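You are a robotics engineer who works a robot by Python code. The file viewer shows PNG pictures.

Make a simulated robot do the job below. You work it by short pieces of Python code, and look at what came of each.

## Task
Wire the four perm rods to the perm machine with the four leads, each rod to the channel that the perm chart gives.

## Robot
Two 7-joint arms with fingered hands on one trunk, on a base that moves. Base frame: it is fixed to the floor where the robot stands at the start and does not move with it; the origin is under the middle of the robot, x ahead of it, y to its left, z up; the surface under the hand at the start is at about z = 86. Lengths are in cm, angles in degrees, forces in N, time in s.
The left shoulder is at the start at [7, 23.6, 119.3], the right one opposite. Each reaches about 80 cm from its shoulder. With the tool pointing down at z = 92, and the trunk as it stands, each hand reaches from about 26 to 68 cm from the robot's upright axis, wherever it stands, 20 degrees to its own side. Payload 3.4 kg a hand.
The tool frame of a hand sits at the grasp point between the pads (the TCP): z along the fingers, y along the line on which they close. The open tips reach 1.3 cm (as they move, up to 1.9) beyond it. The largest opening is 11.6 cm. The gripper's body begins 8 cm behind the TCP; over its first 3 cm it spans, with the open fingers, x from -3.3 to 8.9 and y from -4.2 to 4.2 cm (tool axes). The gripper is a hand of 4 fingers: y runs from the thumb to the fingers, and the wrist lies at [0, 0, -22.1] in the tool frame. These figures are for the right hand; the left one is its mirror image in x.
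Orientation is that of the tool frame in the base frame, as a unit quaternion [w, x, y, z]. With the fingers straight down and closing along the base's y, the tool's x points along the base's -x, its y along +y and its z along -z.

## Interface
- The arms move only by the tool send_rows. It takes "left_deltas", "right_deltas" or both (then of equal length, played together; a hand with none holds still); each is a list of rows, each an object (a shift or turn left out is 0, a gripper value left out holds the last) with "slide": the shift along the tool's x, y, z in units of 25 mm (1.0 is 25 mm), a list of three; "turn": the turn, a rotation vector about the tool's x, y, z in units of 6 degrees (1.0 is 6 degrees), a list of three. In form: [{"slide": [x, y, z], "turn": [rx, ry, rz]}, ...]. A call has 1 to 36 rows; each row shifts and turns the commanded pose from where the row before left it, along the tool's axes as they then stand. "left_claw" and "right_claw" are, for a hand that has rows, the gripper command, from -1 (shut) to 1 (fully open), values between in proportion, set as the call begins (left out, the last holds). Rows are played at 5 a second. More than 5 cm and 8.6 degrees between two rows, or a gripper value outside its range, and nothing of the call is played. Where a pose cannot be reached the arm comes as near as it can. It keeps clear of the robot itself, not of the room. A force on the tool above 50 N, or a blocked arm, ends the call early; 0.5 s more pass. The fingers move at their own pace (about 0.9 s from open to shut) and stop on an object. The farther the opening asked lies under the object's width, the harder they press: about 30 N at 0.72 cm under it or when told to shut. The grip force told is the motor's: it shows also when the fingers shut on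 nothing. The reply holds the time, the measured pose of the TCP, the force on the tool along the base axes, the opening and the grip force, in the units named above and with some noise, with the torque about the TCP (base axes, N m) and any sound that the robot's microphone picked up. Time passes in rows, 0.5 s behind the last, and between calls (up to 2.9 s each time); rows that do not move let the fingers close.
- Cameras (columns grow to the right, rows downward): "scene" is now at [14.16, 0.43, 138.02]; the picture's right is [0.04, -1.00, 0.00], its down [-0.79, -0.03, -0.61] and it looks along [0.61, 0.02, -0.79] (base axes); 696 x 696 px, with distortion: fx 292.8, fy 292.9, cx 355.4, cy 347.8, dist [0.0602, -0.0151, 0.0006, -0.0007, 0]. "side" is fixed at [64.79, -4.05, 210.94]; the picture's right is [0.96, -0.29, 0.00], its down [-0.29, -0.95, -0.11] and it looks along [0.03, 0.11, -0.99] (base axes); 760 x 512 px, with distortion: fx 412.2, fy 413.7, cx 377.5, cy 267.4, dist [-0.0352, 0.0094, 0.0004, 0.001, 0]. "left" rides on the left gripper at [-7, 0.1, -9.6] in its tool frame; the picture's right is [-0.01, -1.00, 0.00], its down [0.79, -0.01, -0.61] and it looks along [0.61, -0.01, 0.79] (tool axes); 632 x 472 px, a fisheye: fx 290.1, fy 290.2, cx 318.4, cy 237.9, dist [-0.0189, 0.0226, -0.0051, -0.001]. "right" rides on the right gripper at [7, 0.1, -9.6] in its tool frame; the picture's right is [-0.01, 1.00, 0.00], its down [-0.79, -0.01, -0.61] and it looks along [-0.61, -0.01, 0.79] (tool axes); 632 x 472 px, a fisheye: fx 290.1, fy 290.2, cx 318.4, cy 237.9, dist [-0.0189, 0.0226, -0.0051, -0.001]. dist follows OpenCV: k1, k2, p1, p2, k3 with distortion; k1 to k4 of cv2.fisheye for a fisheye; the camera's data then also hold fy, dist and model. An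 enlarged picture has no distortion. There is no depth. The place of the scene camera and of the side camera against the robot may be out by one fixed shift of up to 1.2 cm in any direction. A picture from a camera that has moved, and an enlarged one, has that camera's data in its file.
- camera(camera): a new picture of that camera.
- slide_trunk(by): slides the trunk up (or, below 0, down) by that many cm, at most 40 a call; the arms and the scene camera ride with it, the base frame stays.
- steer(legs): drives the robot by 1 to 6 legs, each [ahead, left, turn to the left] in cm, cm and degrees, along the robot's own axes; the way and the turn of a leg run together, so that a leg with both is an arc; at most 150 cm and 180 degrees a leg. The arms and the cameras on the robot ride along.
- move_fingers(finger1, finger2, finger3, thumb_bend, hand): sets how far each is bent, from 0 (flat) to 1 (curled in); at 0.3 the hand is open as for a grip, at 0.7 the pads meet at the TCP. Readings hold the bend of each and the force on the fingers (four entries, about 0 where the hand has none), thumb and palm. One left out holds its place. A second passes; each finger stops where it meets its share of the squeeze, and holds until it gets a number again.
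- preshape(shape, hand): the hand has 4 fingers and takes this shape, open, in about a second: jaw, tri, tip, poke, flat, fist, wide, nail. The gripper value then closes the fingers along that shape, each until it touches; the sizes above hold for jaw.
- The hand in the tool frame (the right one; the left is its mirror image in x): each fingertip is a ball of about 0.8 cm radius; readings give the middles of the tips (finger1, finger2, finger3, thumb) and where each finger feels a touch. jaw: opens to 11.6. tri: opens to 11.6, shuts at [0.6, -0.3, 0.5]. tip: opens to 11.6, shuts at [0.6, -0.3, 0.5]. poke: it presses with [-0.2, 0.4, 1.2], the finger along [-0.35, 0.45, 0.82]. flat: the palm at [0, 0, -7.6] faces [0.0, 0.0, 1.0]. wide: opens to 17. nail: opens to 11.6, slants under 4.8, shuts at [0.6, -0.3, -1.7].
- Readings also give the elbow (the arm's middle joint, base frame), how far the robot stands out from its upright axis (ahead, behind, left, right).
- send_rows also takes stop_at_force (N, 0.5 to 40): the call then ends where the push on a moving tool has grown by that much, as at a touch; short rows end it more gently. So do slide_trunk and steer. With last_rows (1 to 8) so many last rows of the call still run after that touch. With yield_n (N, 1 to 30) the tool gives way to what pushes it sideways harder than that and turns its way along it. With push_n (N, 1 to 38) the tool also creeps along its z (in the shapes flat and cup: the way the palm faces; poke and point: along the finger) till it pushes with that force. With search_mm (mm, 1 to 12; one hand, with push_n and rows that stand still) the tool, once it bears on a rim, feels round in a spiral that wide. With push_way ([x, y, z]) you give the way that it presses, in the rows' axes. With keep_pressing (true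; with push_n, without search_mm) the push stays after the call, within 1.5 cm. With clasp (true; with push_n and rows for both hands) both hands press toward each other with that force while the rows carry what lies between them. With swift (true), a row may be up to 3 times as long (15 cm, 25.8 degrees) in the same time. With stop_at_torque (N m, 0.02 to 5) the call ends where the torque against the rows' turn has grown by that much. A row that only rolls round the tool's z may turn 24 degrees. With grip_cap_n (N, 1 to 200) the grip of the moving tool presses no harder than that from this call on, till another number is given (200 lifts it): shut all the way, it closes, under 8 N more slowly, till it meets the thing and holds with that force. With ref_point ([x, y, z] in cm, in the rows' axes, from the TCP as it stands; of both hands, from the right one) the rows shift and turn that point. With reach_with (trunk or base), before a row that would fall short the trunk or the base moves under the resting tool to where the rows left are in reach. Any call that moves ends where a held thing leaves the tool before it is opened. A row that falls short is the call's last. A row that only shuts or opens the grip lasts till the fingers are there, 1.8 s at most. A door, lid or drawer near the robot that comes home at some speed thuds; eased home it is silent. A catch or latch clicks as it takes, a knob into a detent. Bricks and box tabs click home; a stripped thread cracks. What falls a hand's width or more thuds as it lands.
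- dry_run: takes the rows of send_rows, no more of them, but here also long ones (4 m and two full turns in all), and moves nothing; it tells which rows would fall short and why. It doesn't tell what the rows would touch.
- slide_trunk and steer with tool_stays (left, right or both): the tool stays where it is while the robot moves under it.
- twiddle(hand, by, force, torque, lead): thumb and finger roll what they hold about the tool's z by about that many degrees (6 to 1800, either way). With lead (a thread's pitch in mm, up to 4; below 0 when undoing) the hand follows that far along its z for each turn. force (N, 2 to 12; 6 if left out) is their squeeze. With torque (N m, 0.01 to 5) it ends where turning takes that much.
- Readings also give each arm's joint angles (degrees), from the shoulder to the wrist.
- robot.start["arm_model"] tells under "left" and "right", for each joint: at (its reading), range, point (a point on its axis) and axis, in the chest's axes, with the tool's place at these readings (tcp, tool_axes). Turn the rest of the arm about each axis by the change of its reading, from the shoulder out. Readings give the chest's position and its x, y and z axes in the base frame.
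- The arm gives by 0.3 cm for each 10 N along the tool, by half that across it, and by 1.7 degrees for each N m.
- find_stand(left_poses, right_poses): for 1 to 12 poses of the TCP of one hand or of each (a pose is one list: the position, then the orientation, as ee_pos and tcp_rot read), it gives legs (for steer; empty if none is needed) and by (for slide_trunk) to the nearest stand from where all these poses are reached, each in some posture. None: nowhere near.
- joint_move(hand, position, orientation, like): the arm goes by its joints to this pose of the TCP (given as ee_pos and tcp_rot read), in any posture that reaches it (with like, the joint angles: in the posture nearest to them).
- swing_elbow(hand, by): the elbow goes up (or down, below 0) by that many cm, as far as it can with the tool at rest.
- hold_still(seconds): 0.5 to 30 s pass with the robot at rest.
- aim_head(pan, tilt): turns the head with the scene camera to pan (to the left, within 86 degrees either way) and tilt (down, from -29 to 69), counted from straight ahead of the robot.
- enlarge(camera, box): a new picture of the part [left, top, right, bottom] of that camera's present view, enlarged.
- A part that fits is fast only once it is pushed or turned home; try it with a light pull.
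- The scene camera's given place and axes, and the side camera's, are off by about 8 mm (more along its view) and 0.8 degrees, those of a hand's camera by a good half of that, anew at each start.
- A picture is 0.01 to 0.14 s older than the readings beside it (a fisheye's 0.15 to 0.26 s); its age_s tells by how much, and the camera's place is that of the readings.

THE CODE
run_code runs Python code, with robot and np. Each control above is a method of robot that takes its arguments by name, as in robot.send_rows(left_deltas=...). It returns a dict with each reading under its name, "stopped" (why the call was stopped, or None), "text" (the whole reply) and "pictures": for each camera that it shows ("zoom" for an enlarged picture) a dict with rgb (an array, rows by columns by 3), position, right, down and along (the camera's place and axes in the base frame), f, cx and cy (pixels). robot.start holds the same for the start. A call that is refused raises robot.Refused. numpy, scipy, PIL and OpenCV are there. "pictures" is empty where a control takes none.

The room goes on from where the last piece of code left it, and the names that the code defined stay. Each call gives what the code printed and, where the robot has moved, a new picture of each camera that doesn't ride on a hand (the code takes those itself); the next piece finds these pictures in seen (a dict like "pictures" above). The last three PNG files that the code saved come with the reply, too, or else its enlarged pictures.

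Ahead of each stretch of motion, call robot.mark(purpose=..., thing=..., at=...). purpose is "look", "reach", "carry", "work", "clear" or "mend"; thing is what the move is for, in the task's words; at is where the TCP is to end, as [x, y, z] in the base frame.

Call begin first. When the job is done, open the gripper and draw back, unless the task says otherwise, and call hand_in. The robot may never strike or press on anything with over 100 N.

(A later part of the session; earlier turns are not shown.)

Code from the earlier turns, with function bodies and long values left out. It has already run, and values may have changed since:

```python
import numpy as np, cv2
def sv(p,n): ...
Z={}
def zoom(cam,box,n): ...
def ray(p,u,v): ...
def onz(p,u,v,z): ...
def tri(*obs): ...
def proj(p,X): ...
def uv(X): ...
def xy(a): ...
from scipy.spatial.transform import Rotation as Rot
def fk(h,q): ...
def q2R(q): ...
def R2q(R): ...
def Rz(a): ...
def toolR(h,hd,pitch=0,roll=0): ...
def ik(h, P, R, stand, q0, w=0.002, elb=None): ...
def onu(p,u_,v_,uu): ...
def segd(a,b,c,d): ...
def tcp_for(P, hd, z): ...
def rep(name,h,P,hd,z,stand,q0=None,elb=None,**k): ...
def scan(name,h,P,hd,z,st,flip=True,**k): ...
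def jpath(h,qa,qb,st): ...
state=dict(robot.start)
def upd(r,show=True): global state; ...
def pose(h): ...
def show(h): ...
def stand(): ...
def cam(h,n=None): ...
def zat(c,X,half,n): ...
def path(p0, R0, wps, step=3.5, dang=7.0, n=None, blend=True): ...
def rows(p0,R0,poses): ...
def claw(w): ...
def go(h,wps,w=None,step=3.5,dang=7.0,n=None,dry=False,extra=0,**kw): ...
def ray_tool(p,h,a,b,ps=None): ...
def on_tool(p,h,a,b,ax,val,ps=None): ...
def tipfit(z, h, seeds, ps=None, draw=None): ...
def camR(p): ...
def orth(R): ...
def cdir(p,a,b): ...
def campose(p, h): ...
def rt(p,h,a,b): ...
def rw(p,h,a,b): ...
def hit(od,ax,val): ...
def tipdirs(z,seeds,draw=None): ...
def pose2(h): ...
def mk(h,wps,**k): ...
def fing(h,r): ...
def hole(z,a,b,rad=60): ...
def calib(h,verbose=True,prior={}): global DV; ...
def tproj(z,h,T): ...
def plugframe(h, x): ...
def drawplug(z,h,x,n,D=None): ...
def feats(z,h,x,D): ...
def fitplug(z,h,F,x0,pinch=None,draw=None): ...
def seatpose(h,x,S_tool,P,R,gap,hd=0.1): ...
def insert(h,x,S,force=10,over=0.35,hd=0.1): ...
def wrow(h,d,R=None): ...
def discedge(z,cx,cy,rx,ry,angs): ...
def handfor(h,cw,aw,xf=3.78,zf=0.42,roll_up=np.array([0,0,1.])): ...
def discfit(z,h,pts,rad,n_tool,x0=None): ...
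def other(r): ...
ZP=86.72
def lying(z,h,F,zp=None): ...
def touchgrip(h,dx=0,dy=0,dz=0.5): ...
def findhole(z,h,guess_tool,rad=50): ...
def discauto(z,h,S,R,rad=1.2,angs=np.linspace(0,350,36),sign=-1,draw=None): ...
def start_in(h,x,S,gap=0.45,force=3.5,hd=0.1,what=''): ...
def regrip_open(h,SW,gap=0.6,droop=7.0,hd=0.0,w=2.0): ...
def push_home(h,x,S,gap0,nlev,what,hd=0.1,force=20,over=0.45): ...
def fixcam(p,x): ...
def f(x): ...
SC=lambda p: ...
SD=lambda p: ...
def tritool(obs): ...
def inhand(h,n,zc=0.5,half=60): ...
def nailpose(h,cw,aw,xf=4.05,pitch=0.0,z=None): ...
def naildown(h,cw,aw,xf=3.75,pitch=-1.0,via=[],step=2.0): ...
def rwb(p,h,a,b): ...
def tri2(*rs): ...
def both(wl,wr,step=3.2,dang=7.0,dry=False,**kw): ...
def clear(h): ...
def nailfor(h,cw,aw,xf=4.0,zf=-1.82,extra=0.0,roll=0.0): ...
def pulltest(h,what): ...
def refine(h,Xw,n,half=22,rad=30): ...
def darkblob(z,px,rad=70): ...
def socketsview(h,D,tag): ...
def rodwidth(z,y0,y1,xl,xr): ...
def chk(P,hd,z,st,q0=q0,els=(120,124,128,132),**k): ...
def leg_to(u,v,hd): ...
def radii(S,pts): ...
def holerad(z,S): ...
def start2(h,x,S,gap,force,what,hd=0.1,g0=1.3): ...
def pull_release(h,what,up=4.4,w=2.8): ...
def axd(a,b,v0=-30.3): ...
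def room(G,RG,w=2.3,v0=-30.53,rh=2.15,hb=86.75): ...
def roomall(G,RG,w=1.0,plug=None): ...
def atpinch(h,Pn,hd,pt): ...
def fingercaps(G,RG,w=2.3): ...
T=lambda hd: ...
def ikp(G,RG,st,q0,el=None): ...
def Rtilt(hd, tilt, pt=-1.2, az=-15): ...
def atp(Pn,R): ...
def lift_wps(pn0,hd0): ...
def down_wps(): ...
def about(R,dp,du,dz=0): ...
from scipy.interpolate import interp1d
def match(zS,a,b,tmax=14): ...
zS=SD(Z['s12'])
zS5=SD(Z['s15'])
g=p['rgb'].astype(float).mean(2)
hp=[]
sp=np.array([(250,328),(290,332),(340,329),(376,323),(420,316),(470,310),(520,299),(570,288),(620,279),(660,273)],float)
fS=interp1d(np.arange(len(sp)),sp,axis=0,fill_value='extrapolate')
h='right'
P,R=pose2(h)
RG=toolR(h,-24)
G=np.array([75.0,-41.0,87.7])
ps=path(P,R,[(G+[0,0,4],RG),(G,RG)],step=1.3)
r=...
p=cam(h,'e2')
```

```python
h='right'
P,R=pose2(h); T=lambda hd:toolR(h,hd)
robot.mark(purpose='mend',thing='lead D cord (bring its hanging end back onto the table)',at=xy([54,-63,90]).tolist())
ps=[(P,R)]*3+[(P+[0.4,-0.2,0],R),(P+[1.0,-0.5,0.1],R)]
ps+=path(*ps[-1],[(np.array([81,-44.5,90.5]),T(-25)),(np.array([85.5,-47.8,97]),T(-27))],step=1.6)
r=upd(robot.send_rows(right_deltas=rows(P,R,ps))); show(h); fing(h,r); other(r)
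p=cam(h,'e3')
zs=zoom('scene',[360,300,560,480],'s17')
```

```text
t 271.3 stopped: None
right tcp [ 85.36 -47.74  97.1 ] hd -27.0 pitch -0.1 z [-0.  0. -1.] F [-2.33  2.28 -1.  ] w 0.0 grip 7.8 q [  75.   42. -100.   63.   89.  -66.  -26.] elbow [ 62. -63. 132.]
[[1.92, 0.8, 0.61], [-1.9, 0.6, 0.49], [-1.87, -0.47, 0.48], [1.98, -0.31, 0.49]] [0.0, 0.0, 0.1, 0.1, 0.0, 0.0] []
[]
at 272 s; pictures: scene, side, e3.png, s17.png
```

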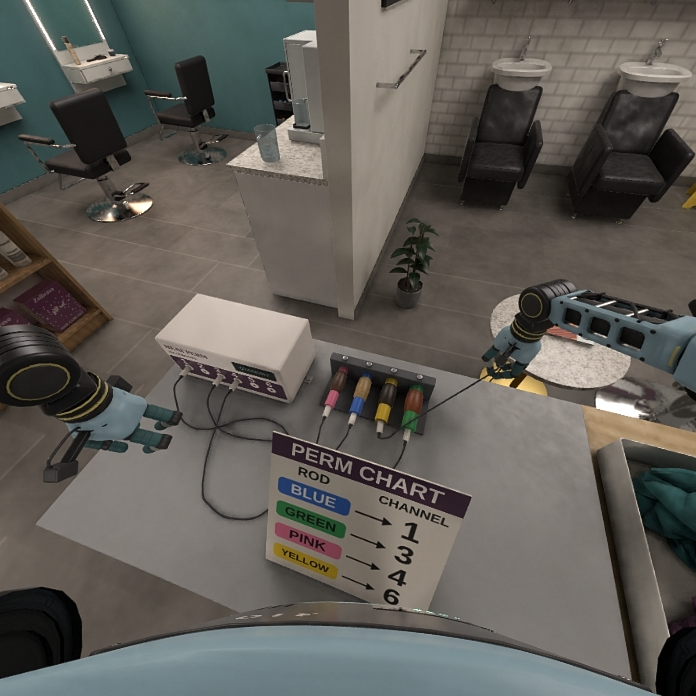

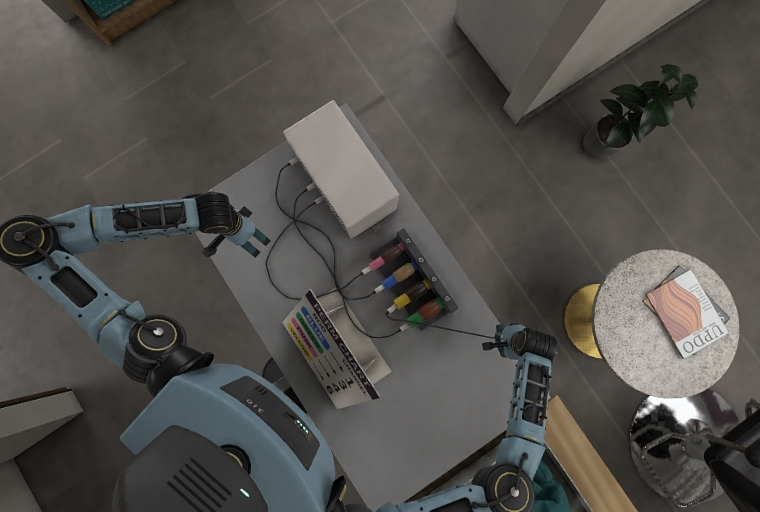

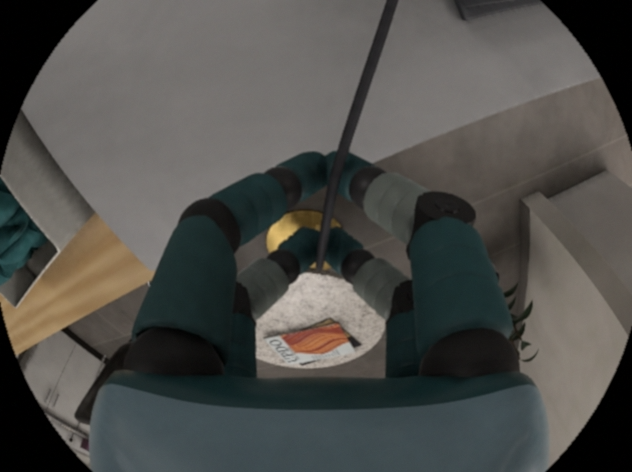

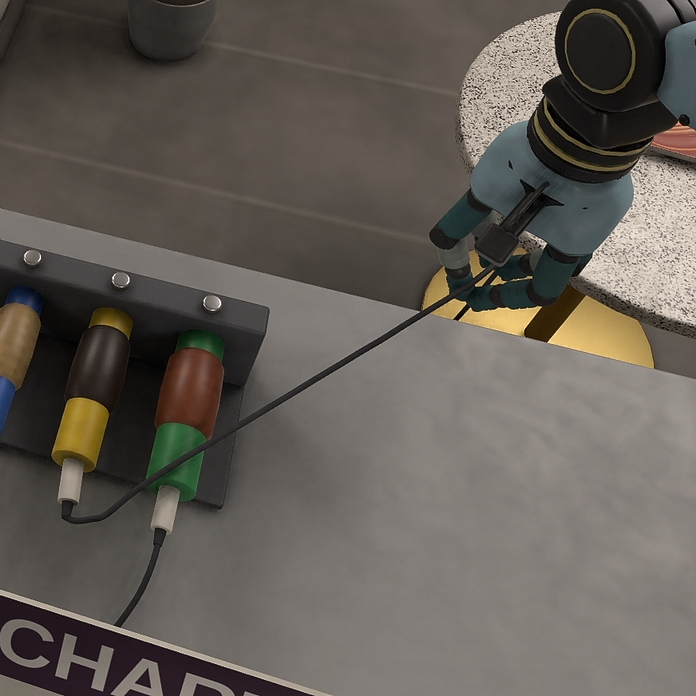

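```python
h='right'
AN=np.array([61.8,-24.3,91.5])
def onS(X,r_=33.1): X=np.array(X,float); return AN+(X-AN)/np.linalg.norm(X-AN)*r_
P,R=pose2(h); print(np.linalg.norm(P-AN))
wps=[(onS(X),T(-30)) for X in [(84.5,-47,101),(82.8,-46,106),(80.3,-45.3,110),(77.3,-45,113)]]
ps=path(P,R,wps,step=1.5)
r=upd(robot.send_rows(right_deltas=rows(P,R,ps),stop_at_force=7)); show(h); fing(h,r); other(r)
zs=zoom('scene',[360,280,560,480],'s18')
```

```text
33.78380474057212
t 281.6 stopped: None
right tcp [ 77.07 -44.53 112.58] hd -30.0 pitch 0.4 z [ 0.01 -0.   -1.  ] F [-1.25  1.74 -1.5 ] w 0.0 grip 7.8 q [ 92.  58. -98. 102.  89. -83.  -1.] elbow [ 59. -69. 138.]
[[1.92, 0.8, 0.61], [-1.9, 0.6, 0.49], [-1.87, -0.47, 0.48], [1.98, -0.31, 0.49]] [0.0, 0.1, 0.1, 0.0, 0.1, 0.0] []
[]
at 282 s; pictures: scene, side, s18.png
```

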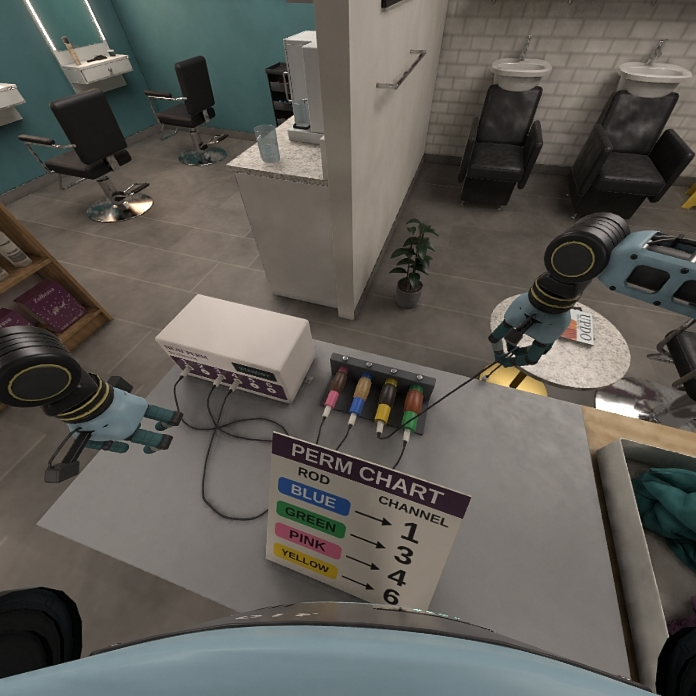

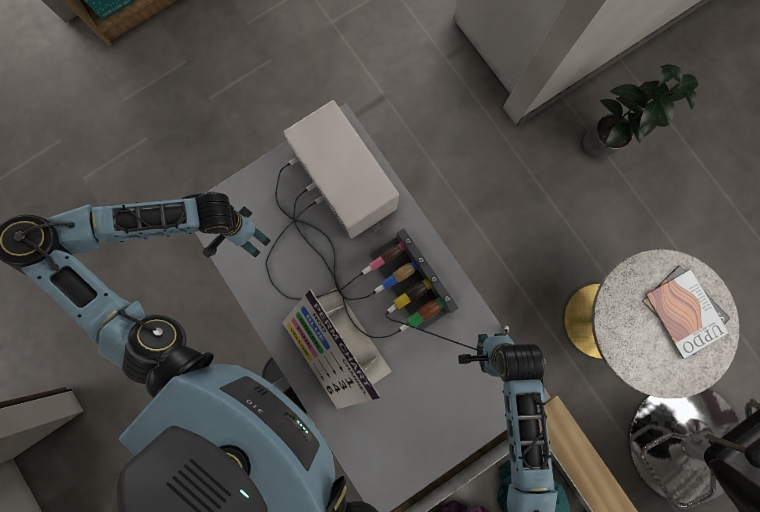

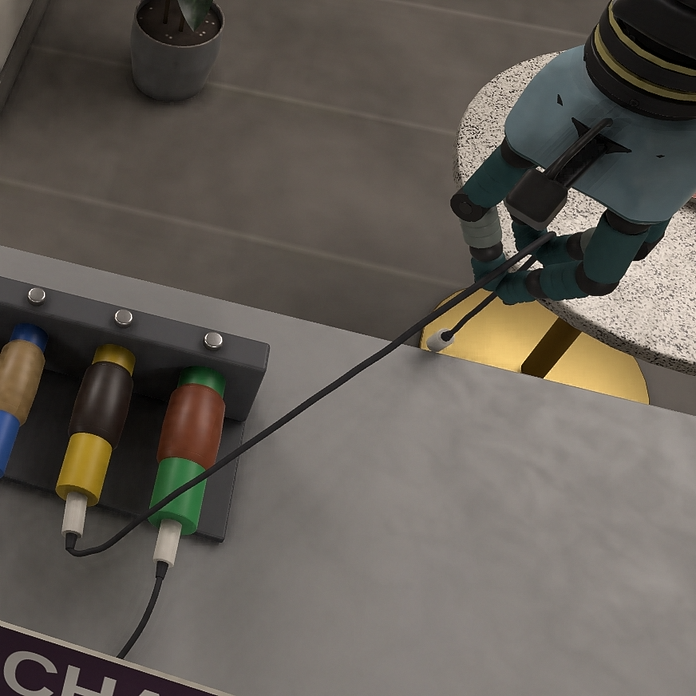

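```python
h='right'
P,R=pose2(h)
wps=[(onS(X,32.8),T(-30)) for X in [(73,-46.5,114),(66,-51,111),(57,-55,103),(50.5,-54.8,96),(47,-53.6,89.5)]]
ps=path(P,R,wps,step=2.2); rr=rows(P,R,ps); print(len(rr),wps[-1][0]); t_=robot.dry_run(right_deltas=rr)['text']; print(t_)
if 'every row is in reach' in t_:
    r=upd(robot.send_rows(right_deltas=rr)); show(h); fing(h,r); other(r); print(clear(h))
    zs=zoom('side',[350,280,540,450],'s19')
    zs=zoom('scene',[380,350,600,570],'s20')
```

```text
22 [ 47.04 -53.52  89.51]
every row is in reach
right fingertips at the last pose, as now bent (base frame): [[58.9, -36.2, 89.1], [62.6, -37.3, 89.2], [62.3, -38.3, 89.2], [58.7, -37.3, 89.2]]
t 288.6 stopped: None
right tcp [ 46.99 -53.33  89.71] hd -30.2 pitch -0.1 z [-0.  0. -1.] F [ 3.49  6.98 -0.1 ] w 0.0 grip 7.9 q [  54.   79. -124.  135.   24.  -54.   37.] elbow [ 48. -76. 132.]
[[1.86, 0.96, 0.67], [-1.9, 0.6, 0.49], [-1.87, -0.47, 0.48], [1.86, -0.22, 0.46]] [0.1, 0.0, 0.1, 0.1, 0.0, 0.0] []
[]
14.4
at 289 s; pictures: scene, side, s19.png, s20.png
```

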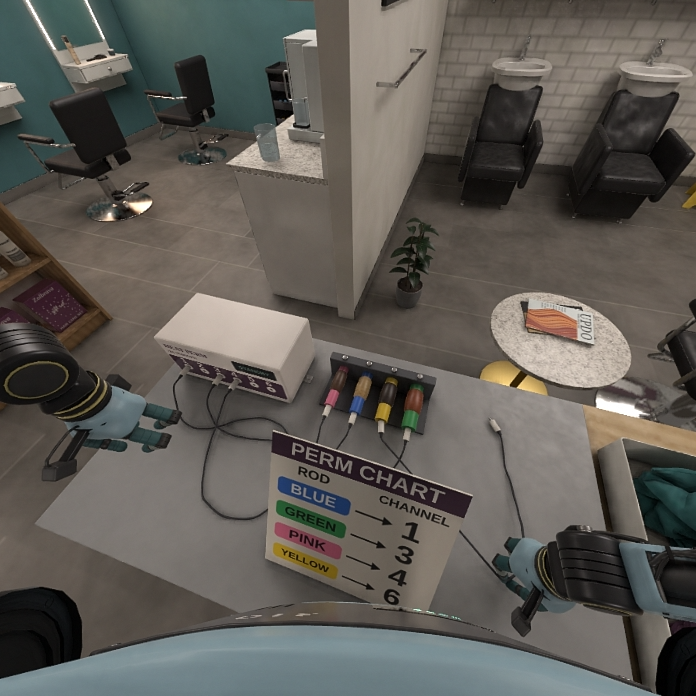

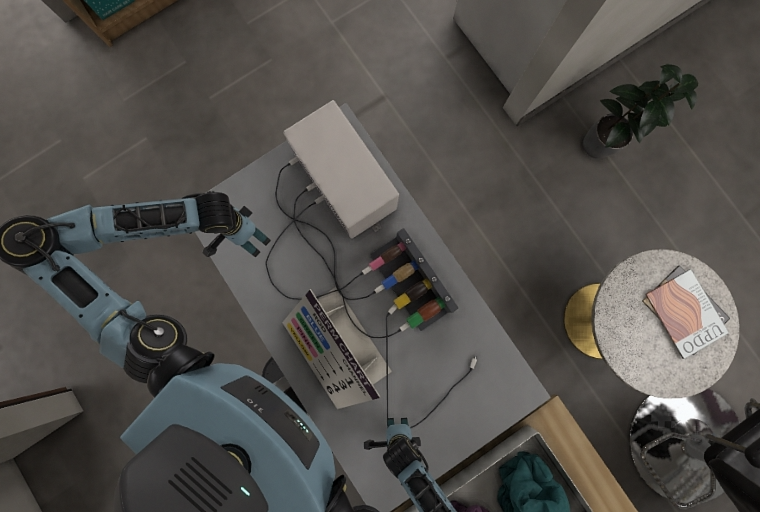

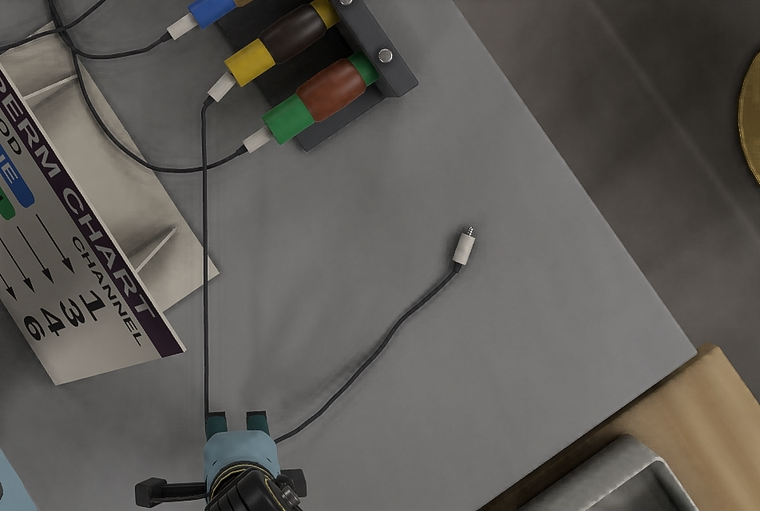

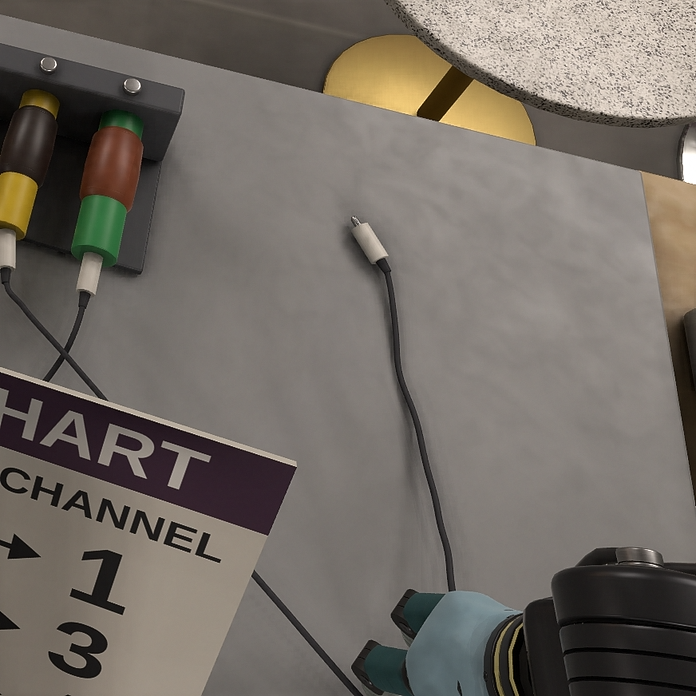

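```python
h='right'
robot.mark(purpose='clear',thing='lead D cord',at=xy([48.2,-51.5,88.3]).tolist())
r=upd(robot.send_rows(right_deltas=[wrow(h,[0.5,0.9,-0.4]),wrow(h,[0.5,0.7,-0.5]),wrow(h,[0.2,0.3,-0.3])])); show(h); other(r)
r=upd(robot.preshape(shape='nail',hand=h)); show(h); fing(h,r)
p=cam(h,'e4')
zs=zoom('side',[350,280,540,450],'s19')
```

```text
t 290.2 stopped: None
right tcp [ 48.13 -51.61  88.61] hd -30.0 pitch -0.1 z [-0.  0. -1.] F [ 0.1  -0.03 -0.6 ] w 0.0 grip 8.0 q [  53.   73. -123.  131.   27.  -55.   39.] elbow [ 50. -75. 130.]
[]
t 291.1 stopped: None
right tcp [ 48.18 -51.59  88.58] hd -30.0 pitch -0.1 z [-0.  0. -1.] F [0.69 0.21 0.5 ] w 11.55 grip 0.0 q [  53.   73. -123.  131.   27.  -55.   39.] elbow [ 51. -75. 130.]
[[1.82, 6.22, 0.62], [-1.96, 6.18, 0.55], [-1.93, -6.08, 0.61], [1.93, -6.41, 0.67]] [0.1, 0.0, 0.0, 0.1, 0.0, 0.0] []
at 291 s; pictures: scene, side, e4.png, s19.png
```

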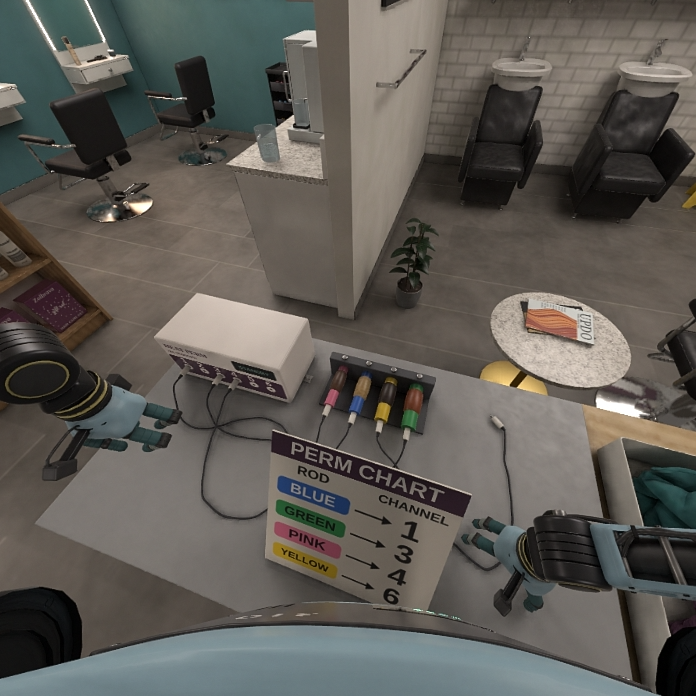

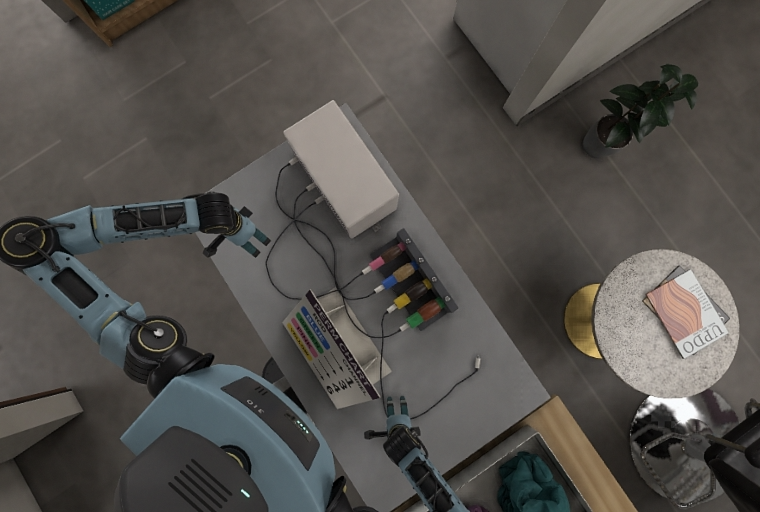

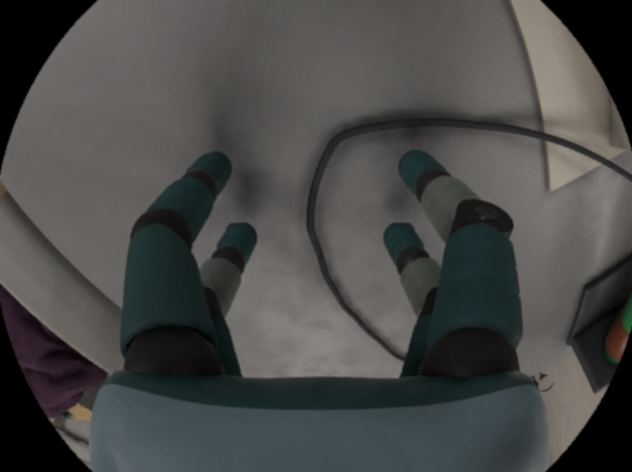

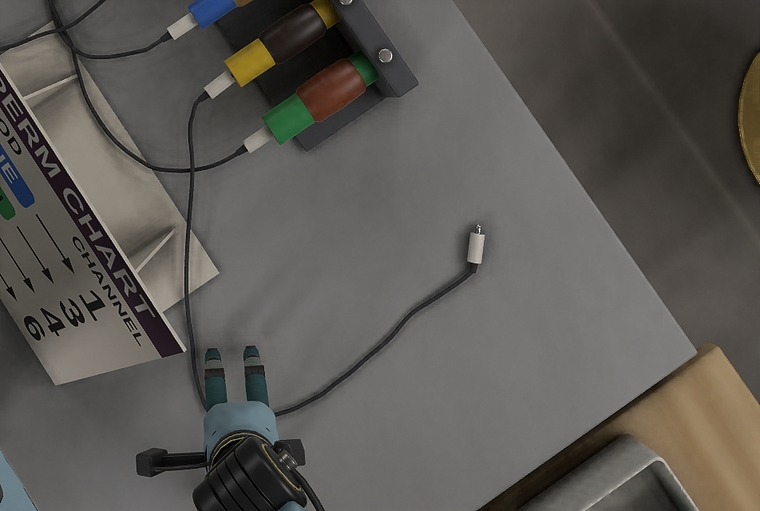

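```python
h='right'
z=SD(Z['s19']); fD=uv(onz(z,477.5,234,ZP)); rD=uv(onz(z,475,263,ZP)); aD=(fD-rD)/np.linalg.norm(fD-rD); hdD=np.degrees(np.arctan2(aD[1],aD[0])); print(fD,rD,hdD)
print('block',[uv(onz(z,a,b,99.3)) for a,b in [(304,440),(304,467)]],pose(h)[0])
q0=np.array(state['right_joint angles'])
print('roll sign',toolR(h,0,roll=45)[:,2])
for st in [(25,-20,10,138),(25,-22,15,138),(24,-19,15,138),(25,-16,12,138)]:
    print(st)
    for name,(G,RG) in dict(pick=atpinch(h,fD-aD*2.1,hdD,-1.3),mid=atp((62.5,-24,99),toolR(h,0,roll=10)),c6=atp((63.7,4.7,91.5),toolR(h,0,roll=45))).items():
        print('  ',name,[ikp(G,RG,st,np.array([68,30,-108,85,70,-60,0.]),el)[1] for el in (122,128)])
```

```text
[ 77.8  -50.01  86.72] [ 76.   -52.17  86.72] 50.06268908755624
block [array([ 53.41, -53.34,  99.3 ]), array([ 52.15, -55.21,  99.3 ])] [ 48.18 -51.59  88.58]
roll sign [ 0.    0.71 -0.71]
(25, -20, 10, 138)
   pick ['e0.0 q[30, 51, -55, 67, 63, -64, -119] elbow[50, -60, 122] chart 20.5', 'e0.0 q[59, 54, -104, 67, 87, -48, -114] elbow[54, -60, 128] chart 22.9']
   mid ['e0.0 q[39, 45, -73, 119, 52, -78, -11] elbow[53, -57, 122] chart 10.7', 'e0.0 q[63, 46, -98, 119, 60, -66, -2] elbow[57, -56, 128] chart 12.3']
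   c6 ['e0.0 q[56, -1, -109, 62, 77, -16, -16] elbow[57, -35, 122] chart 9.2', 'e0.1 q[70, -9, -134, 62, 101, -1, -13] elbow[59, -32, 127] chart 10.4']
(25, -22, 15, 138)
   pick ['e0.0 q[20, 55, -46, 73, 61, -64, -115] elbow[51, -62, 122] chart 21.8', 'e0.0 q[52, 61, -96, 73, 81, -49, -108] elbow[55, -62, 128] chart 24.1']
   mid ['e0.0 q[37, 47, -72, 121, 50, -78, -7] elbow[55, -57, 122] chart 11.3', 'e0.0 q[61, 49, -98, 121, 58, -66, 3] elbow[59, -57, 128] chart 12.3']
   c6 ['e0.0 q[56, 2, -108, 63, 68, -16, -4] elbow[59, -36, 122] chart 10.1', 'e0.0 q[69, -6, -131, 63, 44, -3, 45] elbow[60, -32, 127] chart 11.0']
(24, -19, 15, 138)
   pick ['e0.0 q[20, 55, -43, 68, 63, -64, -121] elbow[50, -59, 122] chart 19.7', 'e0.0 q[51, 61, -95, 68, 86, -48, -116] elbow[54, -59, 128] chart 22.4']
   mid ['e0.0 q[29, 52, -63, 122, 51, -78, -13] elbow[52, -57, 122] chart 10.5', 'e0.0 q[57, 55, -93, 122, 58, -66, -4] elbow[56, -56, 128] chart 12.3']
   c6 ['e0.0 q[56, 8, -107, 69, 67, -16, -5] elbow[59, -35, 122] chart 10.0', 'e0.0 q[69, 1, -129, 69, 38, -4, 46] elbow[60, -32, 127] chart 11.1']
(25, -16, 12, 138)
   pick ['e0.0 q[22, 54, -44, 64, 63, -64, -126] elbow[49, -56, 122] chart 18.2', 'e0.0 q[53, 60, -98, 64, 89, -48, -121] elbow[54, -57, 128] chart 21.3']
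   mid ['e0.0 q[26, 54, -60, 124, 51, -78, -17] elbow[50, -56, 122] chart 9.9', 'e0.0 q[54, 58, -91, 124, 58, -66, -8] elbow[54, -56, 128] chart 12.3']
   c6 ['e0.0 q[56, 11, -108, 74, 63, -16, -4] elbow[59, -36, 122] chart 10.1', 'e0.0 q[70, 4, -128, 74, 29, -5, 51] elbow[61, -32, 127] chart 11.3']
at 291 s; pictures: none, as the robot has not moved
```

```python
h='right'
G,RG=atpinch(h,fD-aD*2.1,hdD,-1.3); G[2]=85.2
robot.mark(purpose='reach',thing='lead D free plug (for channel 6)',at=xy(G).tolist())
P,R=pose2(h)
r=go(h,[(P+[1.5,-0.5,5.5],toolR(h,-24)),(np.array([64,-55,95.0]),toolR(h,15,pitch=-1)),(G+[0,0,5.5],RG)],w=2.3,dang=8,grip_cap_n=200); print(clear(h))
L=leg_to(24.5,-19,15); print(L)
if not r['stopped']:
    r=upd(robot.steer(legs=[L],tool_stays='right')); show(h); show('left'); other(r); print(stand(),clear(h))
    r=upd(robot.hold_still(seconds=0.5))
    z=zat(h,(fD-aD*1.2).tolist(),50,'f1'); z['ps']=pose2(h); print(z['ps'][0])
```

```text
t 294.1 stopped: None
right tcp [ 75.32 -53.16  90.73] hd 50.0 pitch -1.4 z [-0.02 -0.02 -1.  ] F [ 0.22  0.04 -0.4 ] w 2.27 grip 0.1 q [  72.   57. -112.   86.   81.  -54.  -91.] elbow [ 58. -69. 132.]
["right joints allow a turn about the tool's z of: [260.0, -80.0]"]
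27.8
[3.8111248212345274, 11.805580040060974, -0.29999999999999716]
t 297.4 stopped: None
right tcp [ 75.47 -53.17  90.77] hd 49.9 pitch -1.2 z [-0.01 -0.02 -1.  ] F [-0.81  0.77 -0.2 ] w 2.27 grip 0.1 q [  71.   70. -112.   82.   88.  -50. -111.] elbow [ 54. -61. 133.]
left tcp [ 44.96  23.6  108.08] hd 15.2 pitch 0.1 z [ 0. -0. -1.] F [ 0.96 -0.29 -0.1 ] w 2.62 grip 0.0 q [ 44. 100. -63. 134.  82. -71. -53.] elbow [ 17.  32. 141.]
[]
(np.float64(24.60306046763916), np.float64(-19.160459692441908), 14.899999999999999, np.float64(137.98)) 25.5
t 297.9 stopped: None
[ 75.49 -53.17  90.73]
at 298 s; pictures: scene, side, f1.png
```

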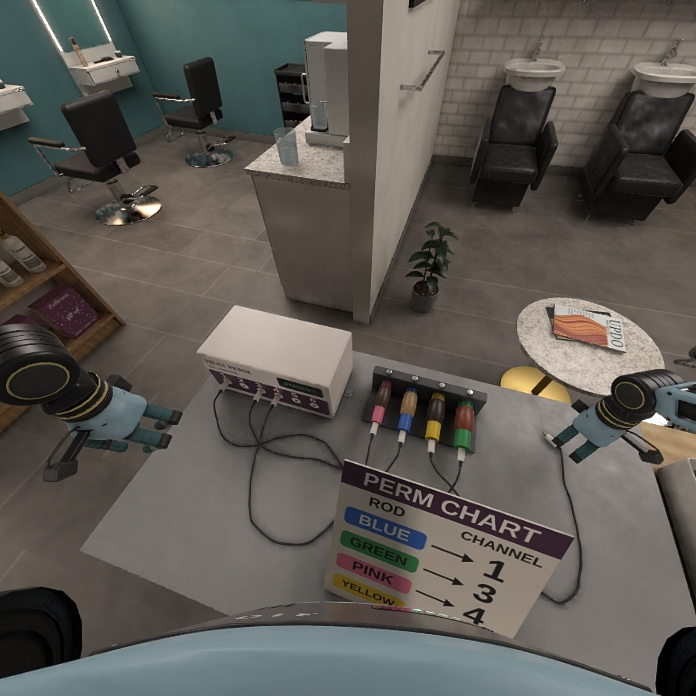

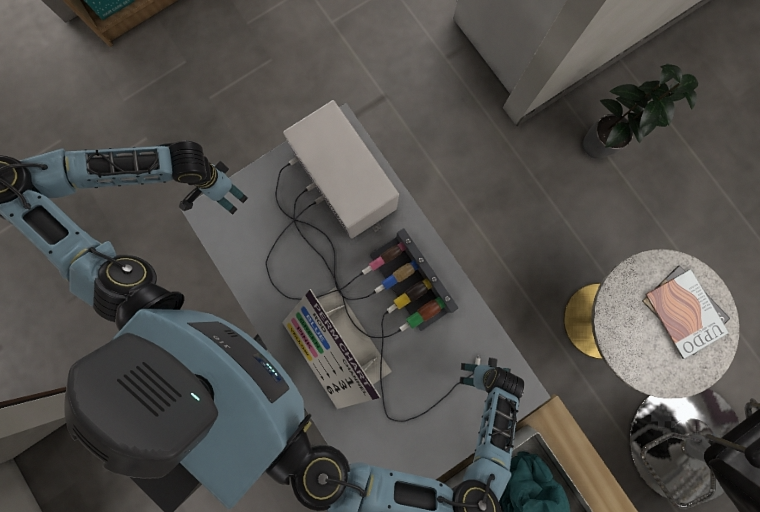

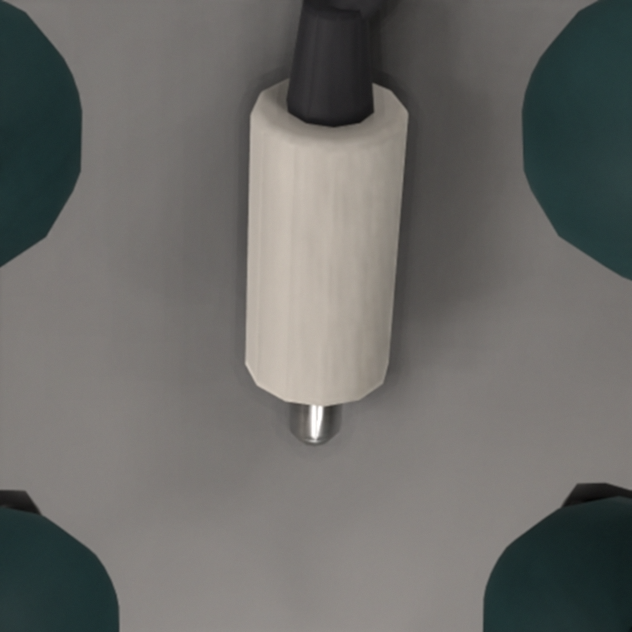

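```python
h='right'
cw,aw=lying(Z['f1'],h,dict(fl=245,fr=390,fb=406,bl=250,br=409,pb=446,px=315))
p=cam(h,'f2'); p['ps']=pose2(h)
zs=zoom('scene',[195,345,345,445],'s21')
zz=zat(h,(cw-aw*5.0).tolist(),70,'f3'); zz['ps']=p['ps']
```

```text
front [ 77.79 -50.07  47.98] res [ 1.2 -0.9  0.6  0.8 -1.  -0.7 -0.3]
at 298 s; pictures: f2.png, s21.png, f3.png
```

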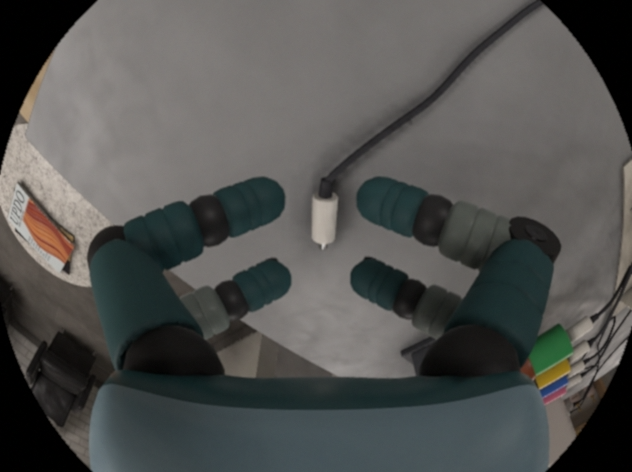

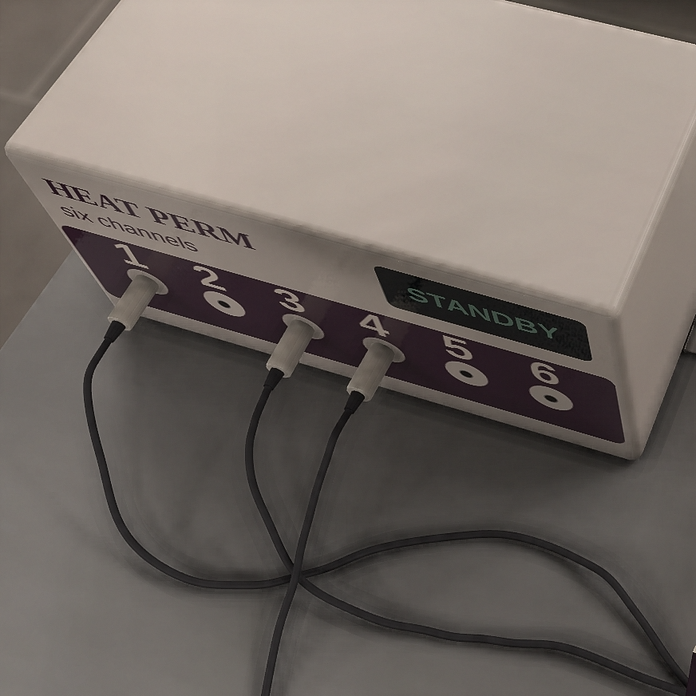

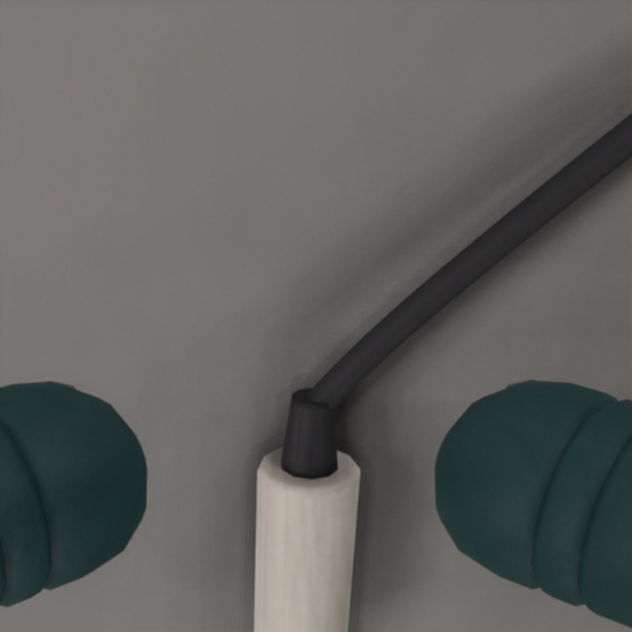

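```python
h='right'
zz=Z['f3']; CP=np.array([hit(rw(zz,h,a,b),2,z_) for a,b,z_ in [(318,400,86.7),(345,373,86.65),(380,340,86.6),(450,277,86.5),(540,195,86.45),(630,125,86.4)]])
lD=np.array([-aw[1],aw[0],0]); print(np.c_[(CP-cw)@aw,(CP-cw)@lD].round(2))
hdD=np.degrees(np.arctan2(aw[1],aw[0]))
CD=np.array([CP[i]+(CP[i+1]-CP[i])*t for i in range(5) for t in np.linspace(0,1,12)])
for back,dh,w_,off in [(2.05,0,2.3,0),(2.05,5,1.9,-0.12),(2.05,7,1.9,-0.1),(2.15,5,1.9,-0.12)]:
    G,RG=atpinch(h,cw-aw*back+lD*off,hdD+dh,-1.8)
    tip=G+RG@np.array([1.9,w_/2+0.8,-1.75]); nl=[G+RG@np.array([x_,w_/2+0.8+y_,-0.9]) for x_ in (1.45,2.35) for y_ in (-0.35,0.1)]
    print(back,dh,w_,off,'tip-cord %.2f'%np.min(np.linalg.norm((CD-tip)[:,:2],axis=1)),'nail-cord',[round(float(np.min(np.linalg.norm((CD-n_)[:,:2],axis=1))),2) for n_ in nl])
```

```text
[[-3.73  0.08]
 [-4.09  0.41]
 [-4.53  0.83]
 [-5.32  1.64]
 [-6.32  2.61]
 [-7.12  3.53]]
2.05 0 2.3 0 tip-cord 0.15 nail-cord [0.11, 0.23, 0.73, 0.4]
2.05 5 1.9 -0.12 tip-cord 0.71 nail-cord [0.61, 0.33, 1.3, 1.01]
2.05 7 1.9 -0.1 tip-cord 0.83 nail-cord [0.71, 0.44, 1.42, 1.14]
2.15 5 1.9 -0.12 tip-cord 0.78 nail-cord [0.68, 0.4, 1.37, 1.08]
at 298 s; pictures: none, as the robot has not moved
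```

```python
h='right'
G,RG=atpinch(h,cw-aw*2.05+lD*(-0.1),hdD+5.5,-1.7); G[2]=85.2; print(G)
P,R=pose2(h)
ps=path(P,R,[(G+[0,0,2.6],RG),(G+[0,0,0.5],RG)],step=1.1,dang=4)
r=upd(robot.send_rows(right_deltas=rows(P,R,ps)+[wrow(h,[0,0,-0.16],RG)]*7,right_claw=claw(1.9),stop_at_force=4.5)); show(h); fing(h,r); other(r); print(pose2(h)[0])
z=inhand(h,'f4',zc=-1.3,half=90)
```

```text
[ 75.33 -53.22  85.2 ]
t 301.8 stopped: stopped in row 14 (right hand): the force on the tool changed by as much as was asked; the commanded pose now lies on the row's line, as far along as the tool got
right tcp [ 75.3  -53.13  85.2 ] hd 53.5 pitch -1.7 z [-0.02 -0.03 -1.  ] F [-1.04 -0.31  2.8 ] w 1.94 grip 0.2 q [  62.   62. -112.   70.   92.  -43. -118.] elbow [ 56. -59. 130.]
[[1.86, 1.81, -1.71], [-1.92, 1.67, -1.83], [-1.89, -1.68, -1.81], [1.88, -1.8, -1.79]] [0.0, 1.2, 1.0, 0.0, 0.0, 0.0] ['right_touch: [-, [-2.35, 1.48, -0.91], [-2.22, -1.53, -0.89], -]']
["stopped in row 14 (right hand): the force on the tool changed by as much as was asked; the commanded pose now lies on the row's line, as far along as the tool got"]
[ 75.32 -53.24  85.1 ]
at 302 s; pictures: scene, side, f4.png
```

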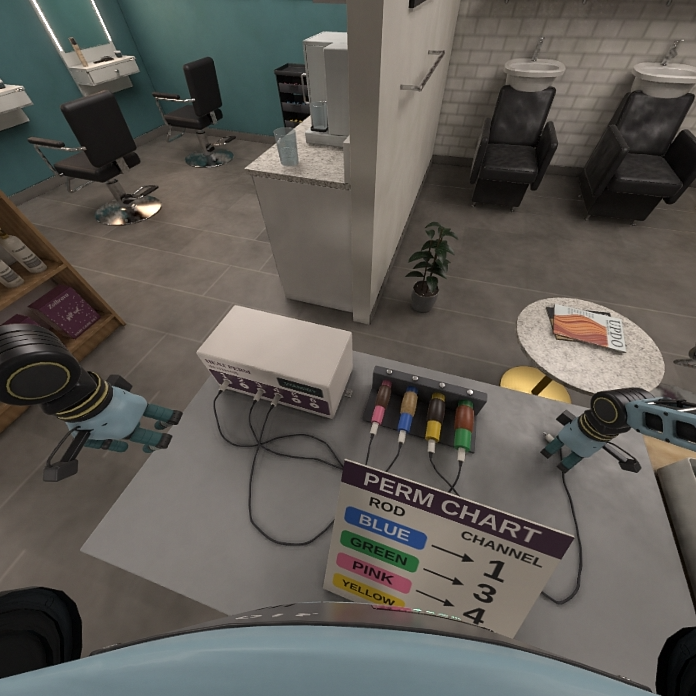

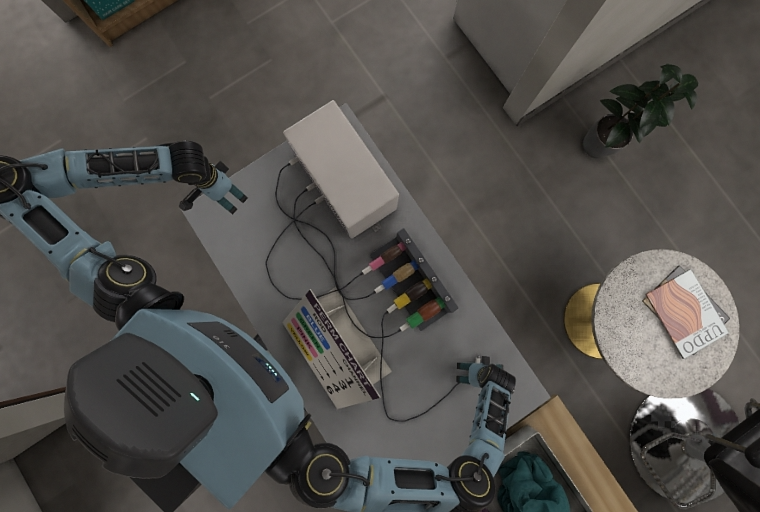

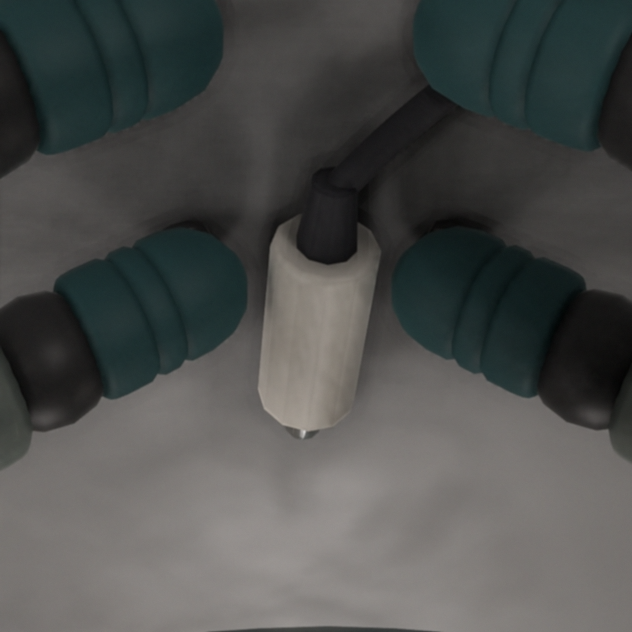

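```python
h='right'
def c6_wps(dy=4.0,xf=3.95):
    back=65.8-0.96-0.9-(xf-1.9)
    RR=lambda hd,ro:Rot.from_rotvec([np.radians(ro),0,0]).as_matrix()@toolR(h,hd,pitch=-1.3)
    return [atp((74.5,-50.5,92),toolR(h,46,pitch=-1.5)),atp((68,-45,97.5),RR(28,0)),atp((62.8,-35,99),RR(8,2)),atp((62.2,-22,99),RR(dy,14)),atp((62.0,-8,97.5),RR(dy,35)),atp((back-0.2,2.0,94),RR(dy,45)),atp((back,4.7,91.55),RR(dy,45))]
P,R=pose2(h); ps=path(P,R,c6_wps(),step=3.0); print(len(ps)); print(robot.dry_run(right_deltas=rows(P,R,ps))['text'])
q=np.array(state['right_joint angles'])
for w_ in c6_wps(): q,s=ikp(*w_,stand(),q); print(s,'cam',(w_[0]+w_[1]@np.array([8.9,0,-9.6])).round(1),'block',(w_[0]+w_[1]@np.array([-4.8,1.1,-9.7])).round(1))
r=upd(robot.send_rows(right_deltas=[wrow(h,[0,0,-0.13]),{},{},{}],right_claw=-1,grip_cap_n=8)); show(h); fing(h,r); other(r)
robot.mark(purpose='carry',thing='lead D plug to channel 6',at=xy(c6_wps()[-1][0]).tolist())
r=upd(robot.send_rows(right_deltas=[wrow(h,[0,0,0.8]),wrow(h,[-0.2,0.1,0.8])])); show(h); fing(h,r); other(r)
z=inhand(h,'f5',zc=-1.6,half=75)
```

```text
26
every row is in reach
right fingertips at the last pose, as now bent (base frame): [[53.7, 22.4, 92.8], [57.3, 23.7, 92.9], [58.3, 21.4, 90.5], [54.7, 20.0, 90.3]]
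e0.0 q[68, 72, -111, 87, 83, -50, -101] elbow[53, -62, 133] chart 23.8 cam [ 67.1 -58.1 100.2] block [ 75.9 -47.5  99.9]
e0.0 q[71, 82, -109, 115, 71, -59, -65] elbow[50, -64, 135] chart 18.4 cam [ 58.6 -50.  105.6] block [ 70.2 -42.6 105.4]
e0.0 q[68, 72, -106, 128, 62, -65, -21] elbow[53, -62, 133] chart 13.2 cam [ 52.3 -36.8 107.1] block [ 65.7 -33.8 107. ]
e0.0 q[64, 54, -101, 122, 61, -59, -5] elbow[58, -56, 129] chart 12.3 cam [ 51.6 -24.7 106.7] block [ 65.2 -22.6 107. ]
e0.0 q[55, 36, -96, 107, 54, -39, -2] elbow[59, -49, 124] chart 10.5 cam [ 51.4 -13.3 103.7] block [ 65.  -11.5 104.8]
e0.0 q[49, 18, -96, 85, 54, -26, -6] elbow[58, -41, 120] chart 9.2 cam [51.1 -4.3 99.2] block [ 64.7  -2.7 100.5]
e0.0 q[49, 10, -97, 73, 59, -22, -11] elbow[57, -37, 119] chart 8.5 cam [51.3 -1.6 96.8] block [64.9  0.  98.1]
t 303.1 stopped: None
right tcp [ 75.26 -53.45  85.1 ] hd 53.4 pitch -1.8 z [-0.02 -0.03 -1.  ] F [-0.05  0.54  2.  ] w 0.33 grip 8.1 q [  62.   62. -112.   70.   92.  -43. -118.] elbow [ 56. -59. 130.]
[[1.84, 0.62, -1.79], [-1.9, 1.26, -1.87], [-1.86, -1.34, -1.9], [1.9, -0.48, -1.85]] [0.0, 6.0, 5.6, 0.0, 0.1, 0.0] ['right_touch: [-, [-1.88, 0.75, -1.55], [-1.89, -0.66, -1.73], -]']
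[]
t 304.7 stopped: None
right tcp [ 75.11 -53.3   86.74] hd 53.4 pitch -1.8 z [-0.02 -0.03 -1.  ] F [-0.67 -0.84  0.5 ] w 0.27 grip 7.8 q [  64.   65. -111.   74.   89.  -45. -116.] elbow [ 55. -59. 131.]
[[1.93, 0.59, -1.87], [-1.95, 1.24, -1.78], [-1.92, -1.29, -1.8], [1.9, -0.48, -1.85]] [0.0, 5.3, 5.4, 0.0, 0.0, 0.0] ['right_touch: [-, [-1.76, 0.55, -1.65], [-1.95, -0.66, -1.82], -]']
[]
at 305 s; pictures: scene, side, f5.png
```

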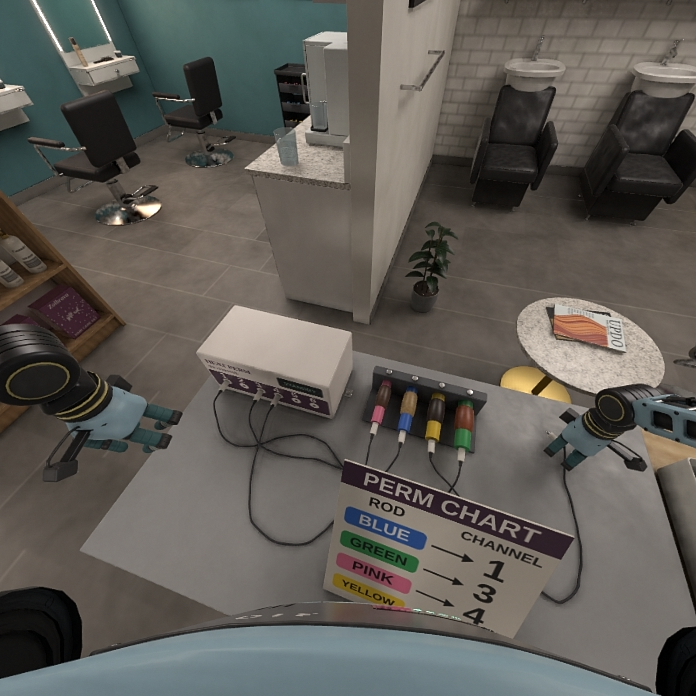

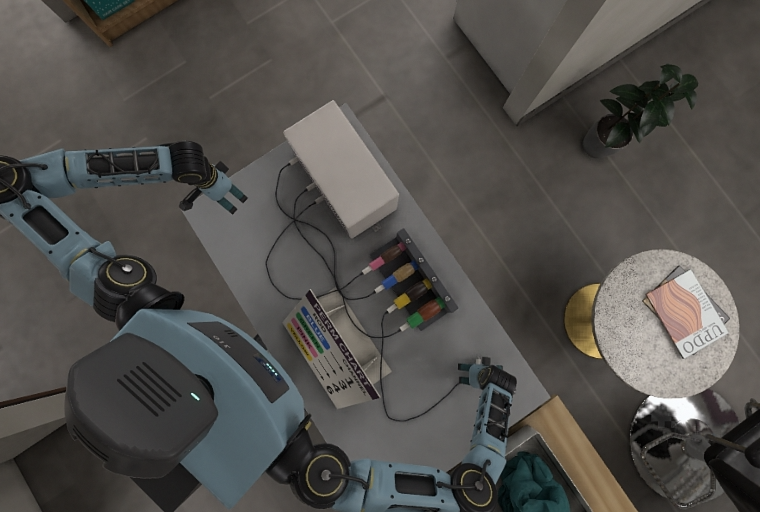

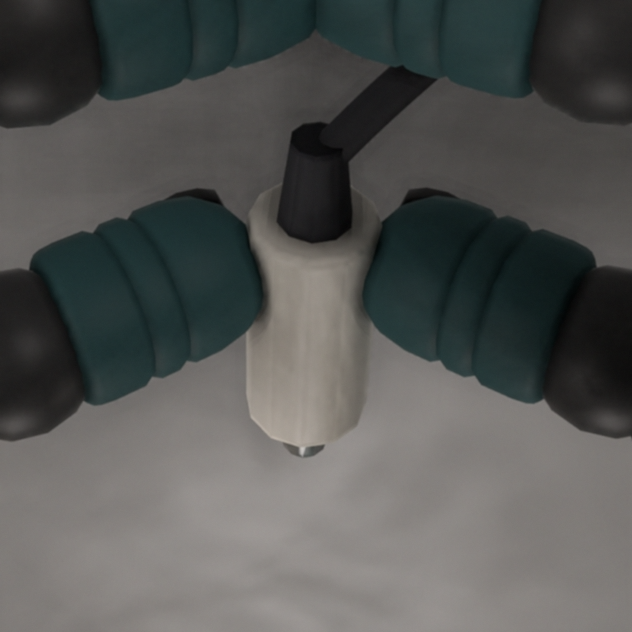

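```python
h='right'
F=dict(eb=155,el=290,er=347,kb=243,kl=277,kr=353,bl=248,br=383,fb=445,fl=246,fr=368,pb=458,px=304)
xE=fitplug(Z['f5'],h,F,[-3.95,0,-1.6,0,0]); c,aa,l,up=plugframe(h,xE); print('pinch-line z',(c-aa*(c[0]+1.9)/aa[0]))
F=dict(eb=157,el=291,er=353,kb=247,kl=276,kr=359,bl=244,br=391,fb=471,fl=246,fr=379,pb=484,px=309)
x_=fitplug(Z['d4'],h,F,[-3.95,0,-1.6,0,0]); c,aa,l,up=plugframe(h,x_); print('yellow one after lift',(c-aa*(c[0]+1.9)/aa[0]))
```

```text
plug [-3.96 -0.1  -1.68 -2.13  2.11] sd [0.07 0.01 0.05 0.16 0.47] rms 0.88 pin tip [-4.92 -0.13 -1.72]
pinch-line z [-1.9  -0.02 -1.6 ]
plug [-3.87 -0.09 -1.59 -1.64  1.74] sd [0.06 0.01 0.04 0.14 0.44] rms 0.93 pin tip [-4.83 -0.12 -1.62]
yellow one after lift [-1.9  -0.03 -1.53]
at 305 s; pictures: none, as the robot has not moved
```

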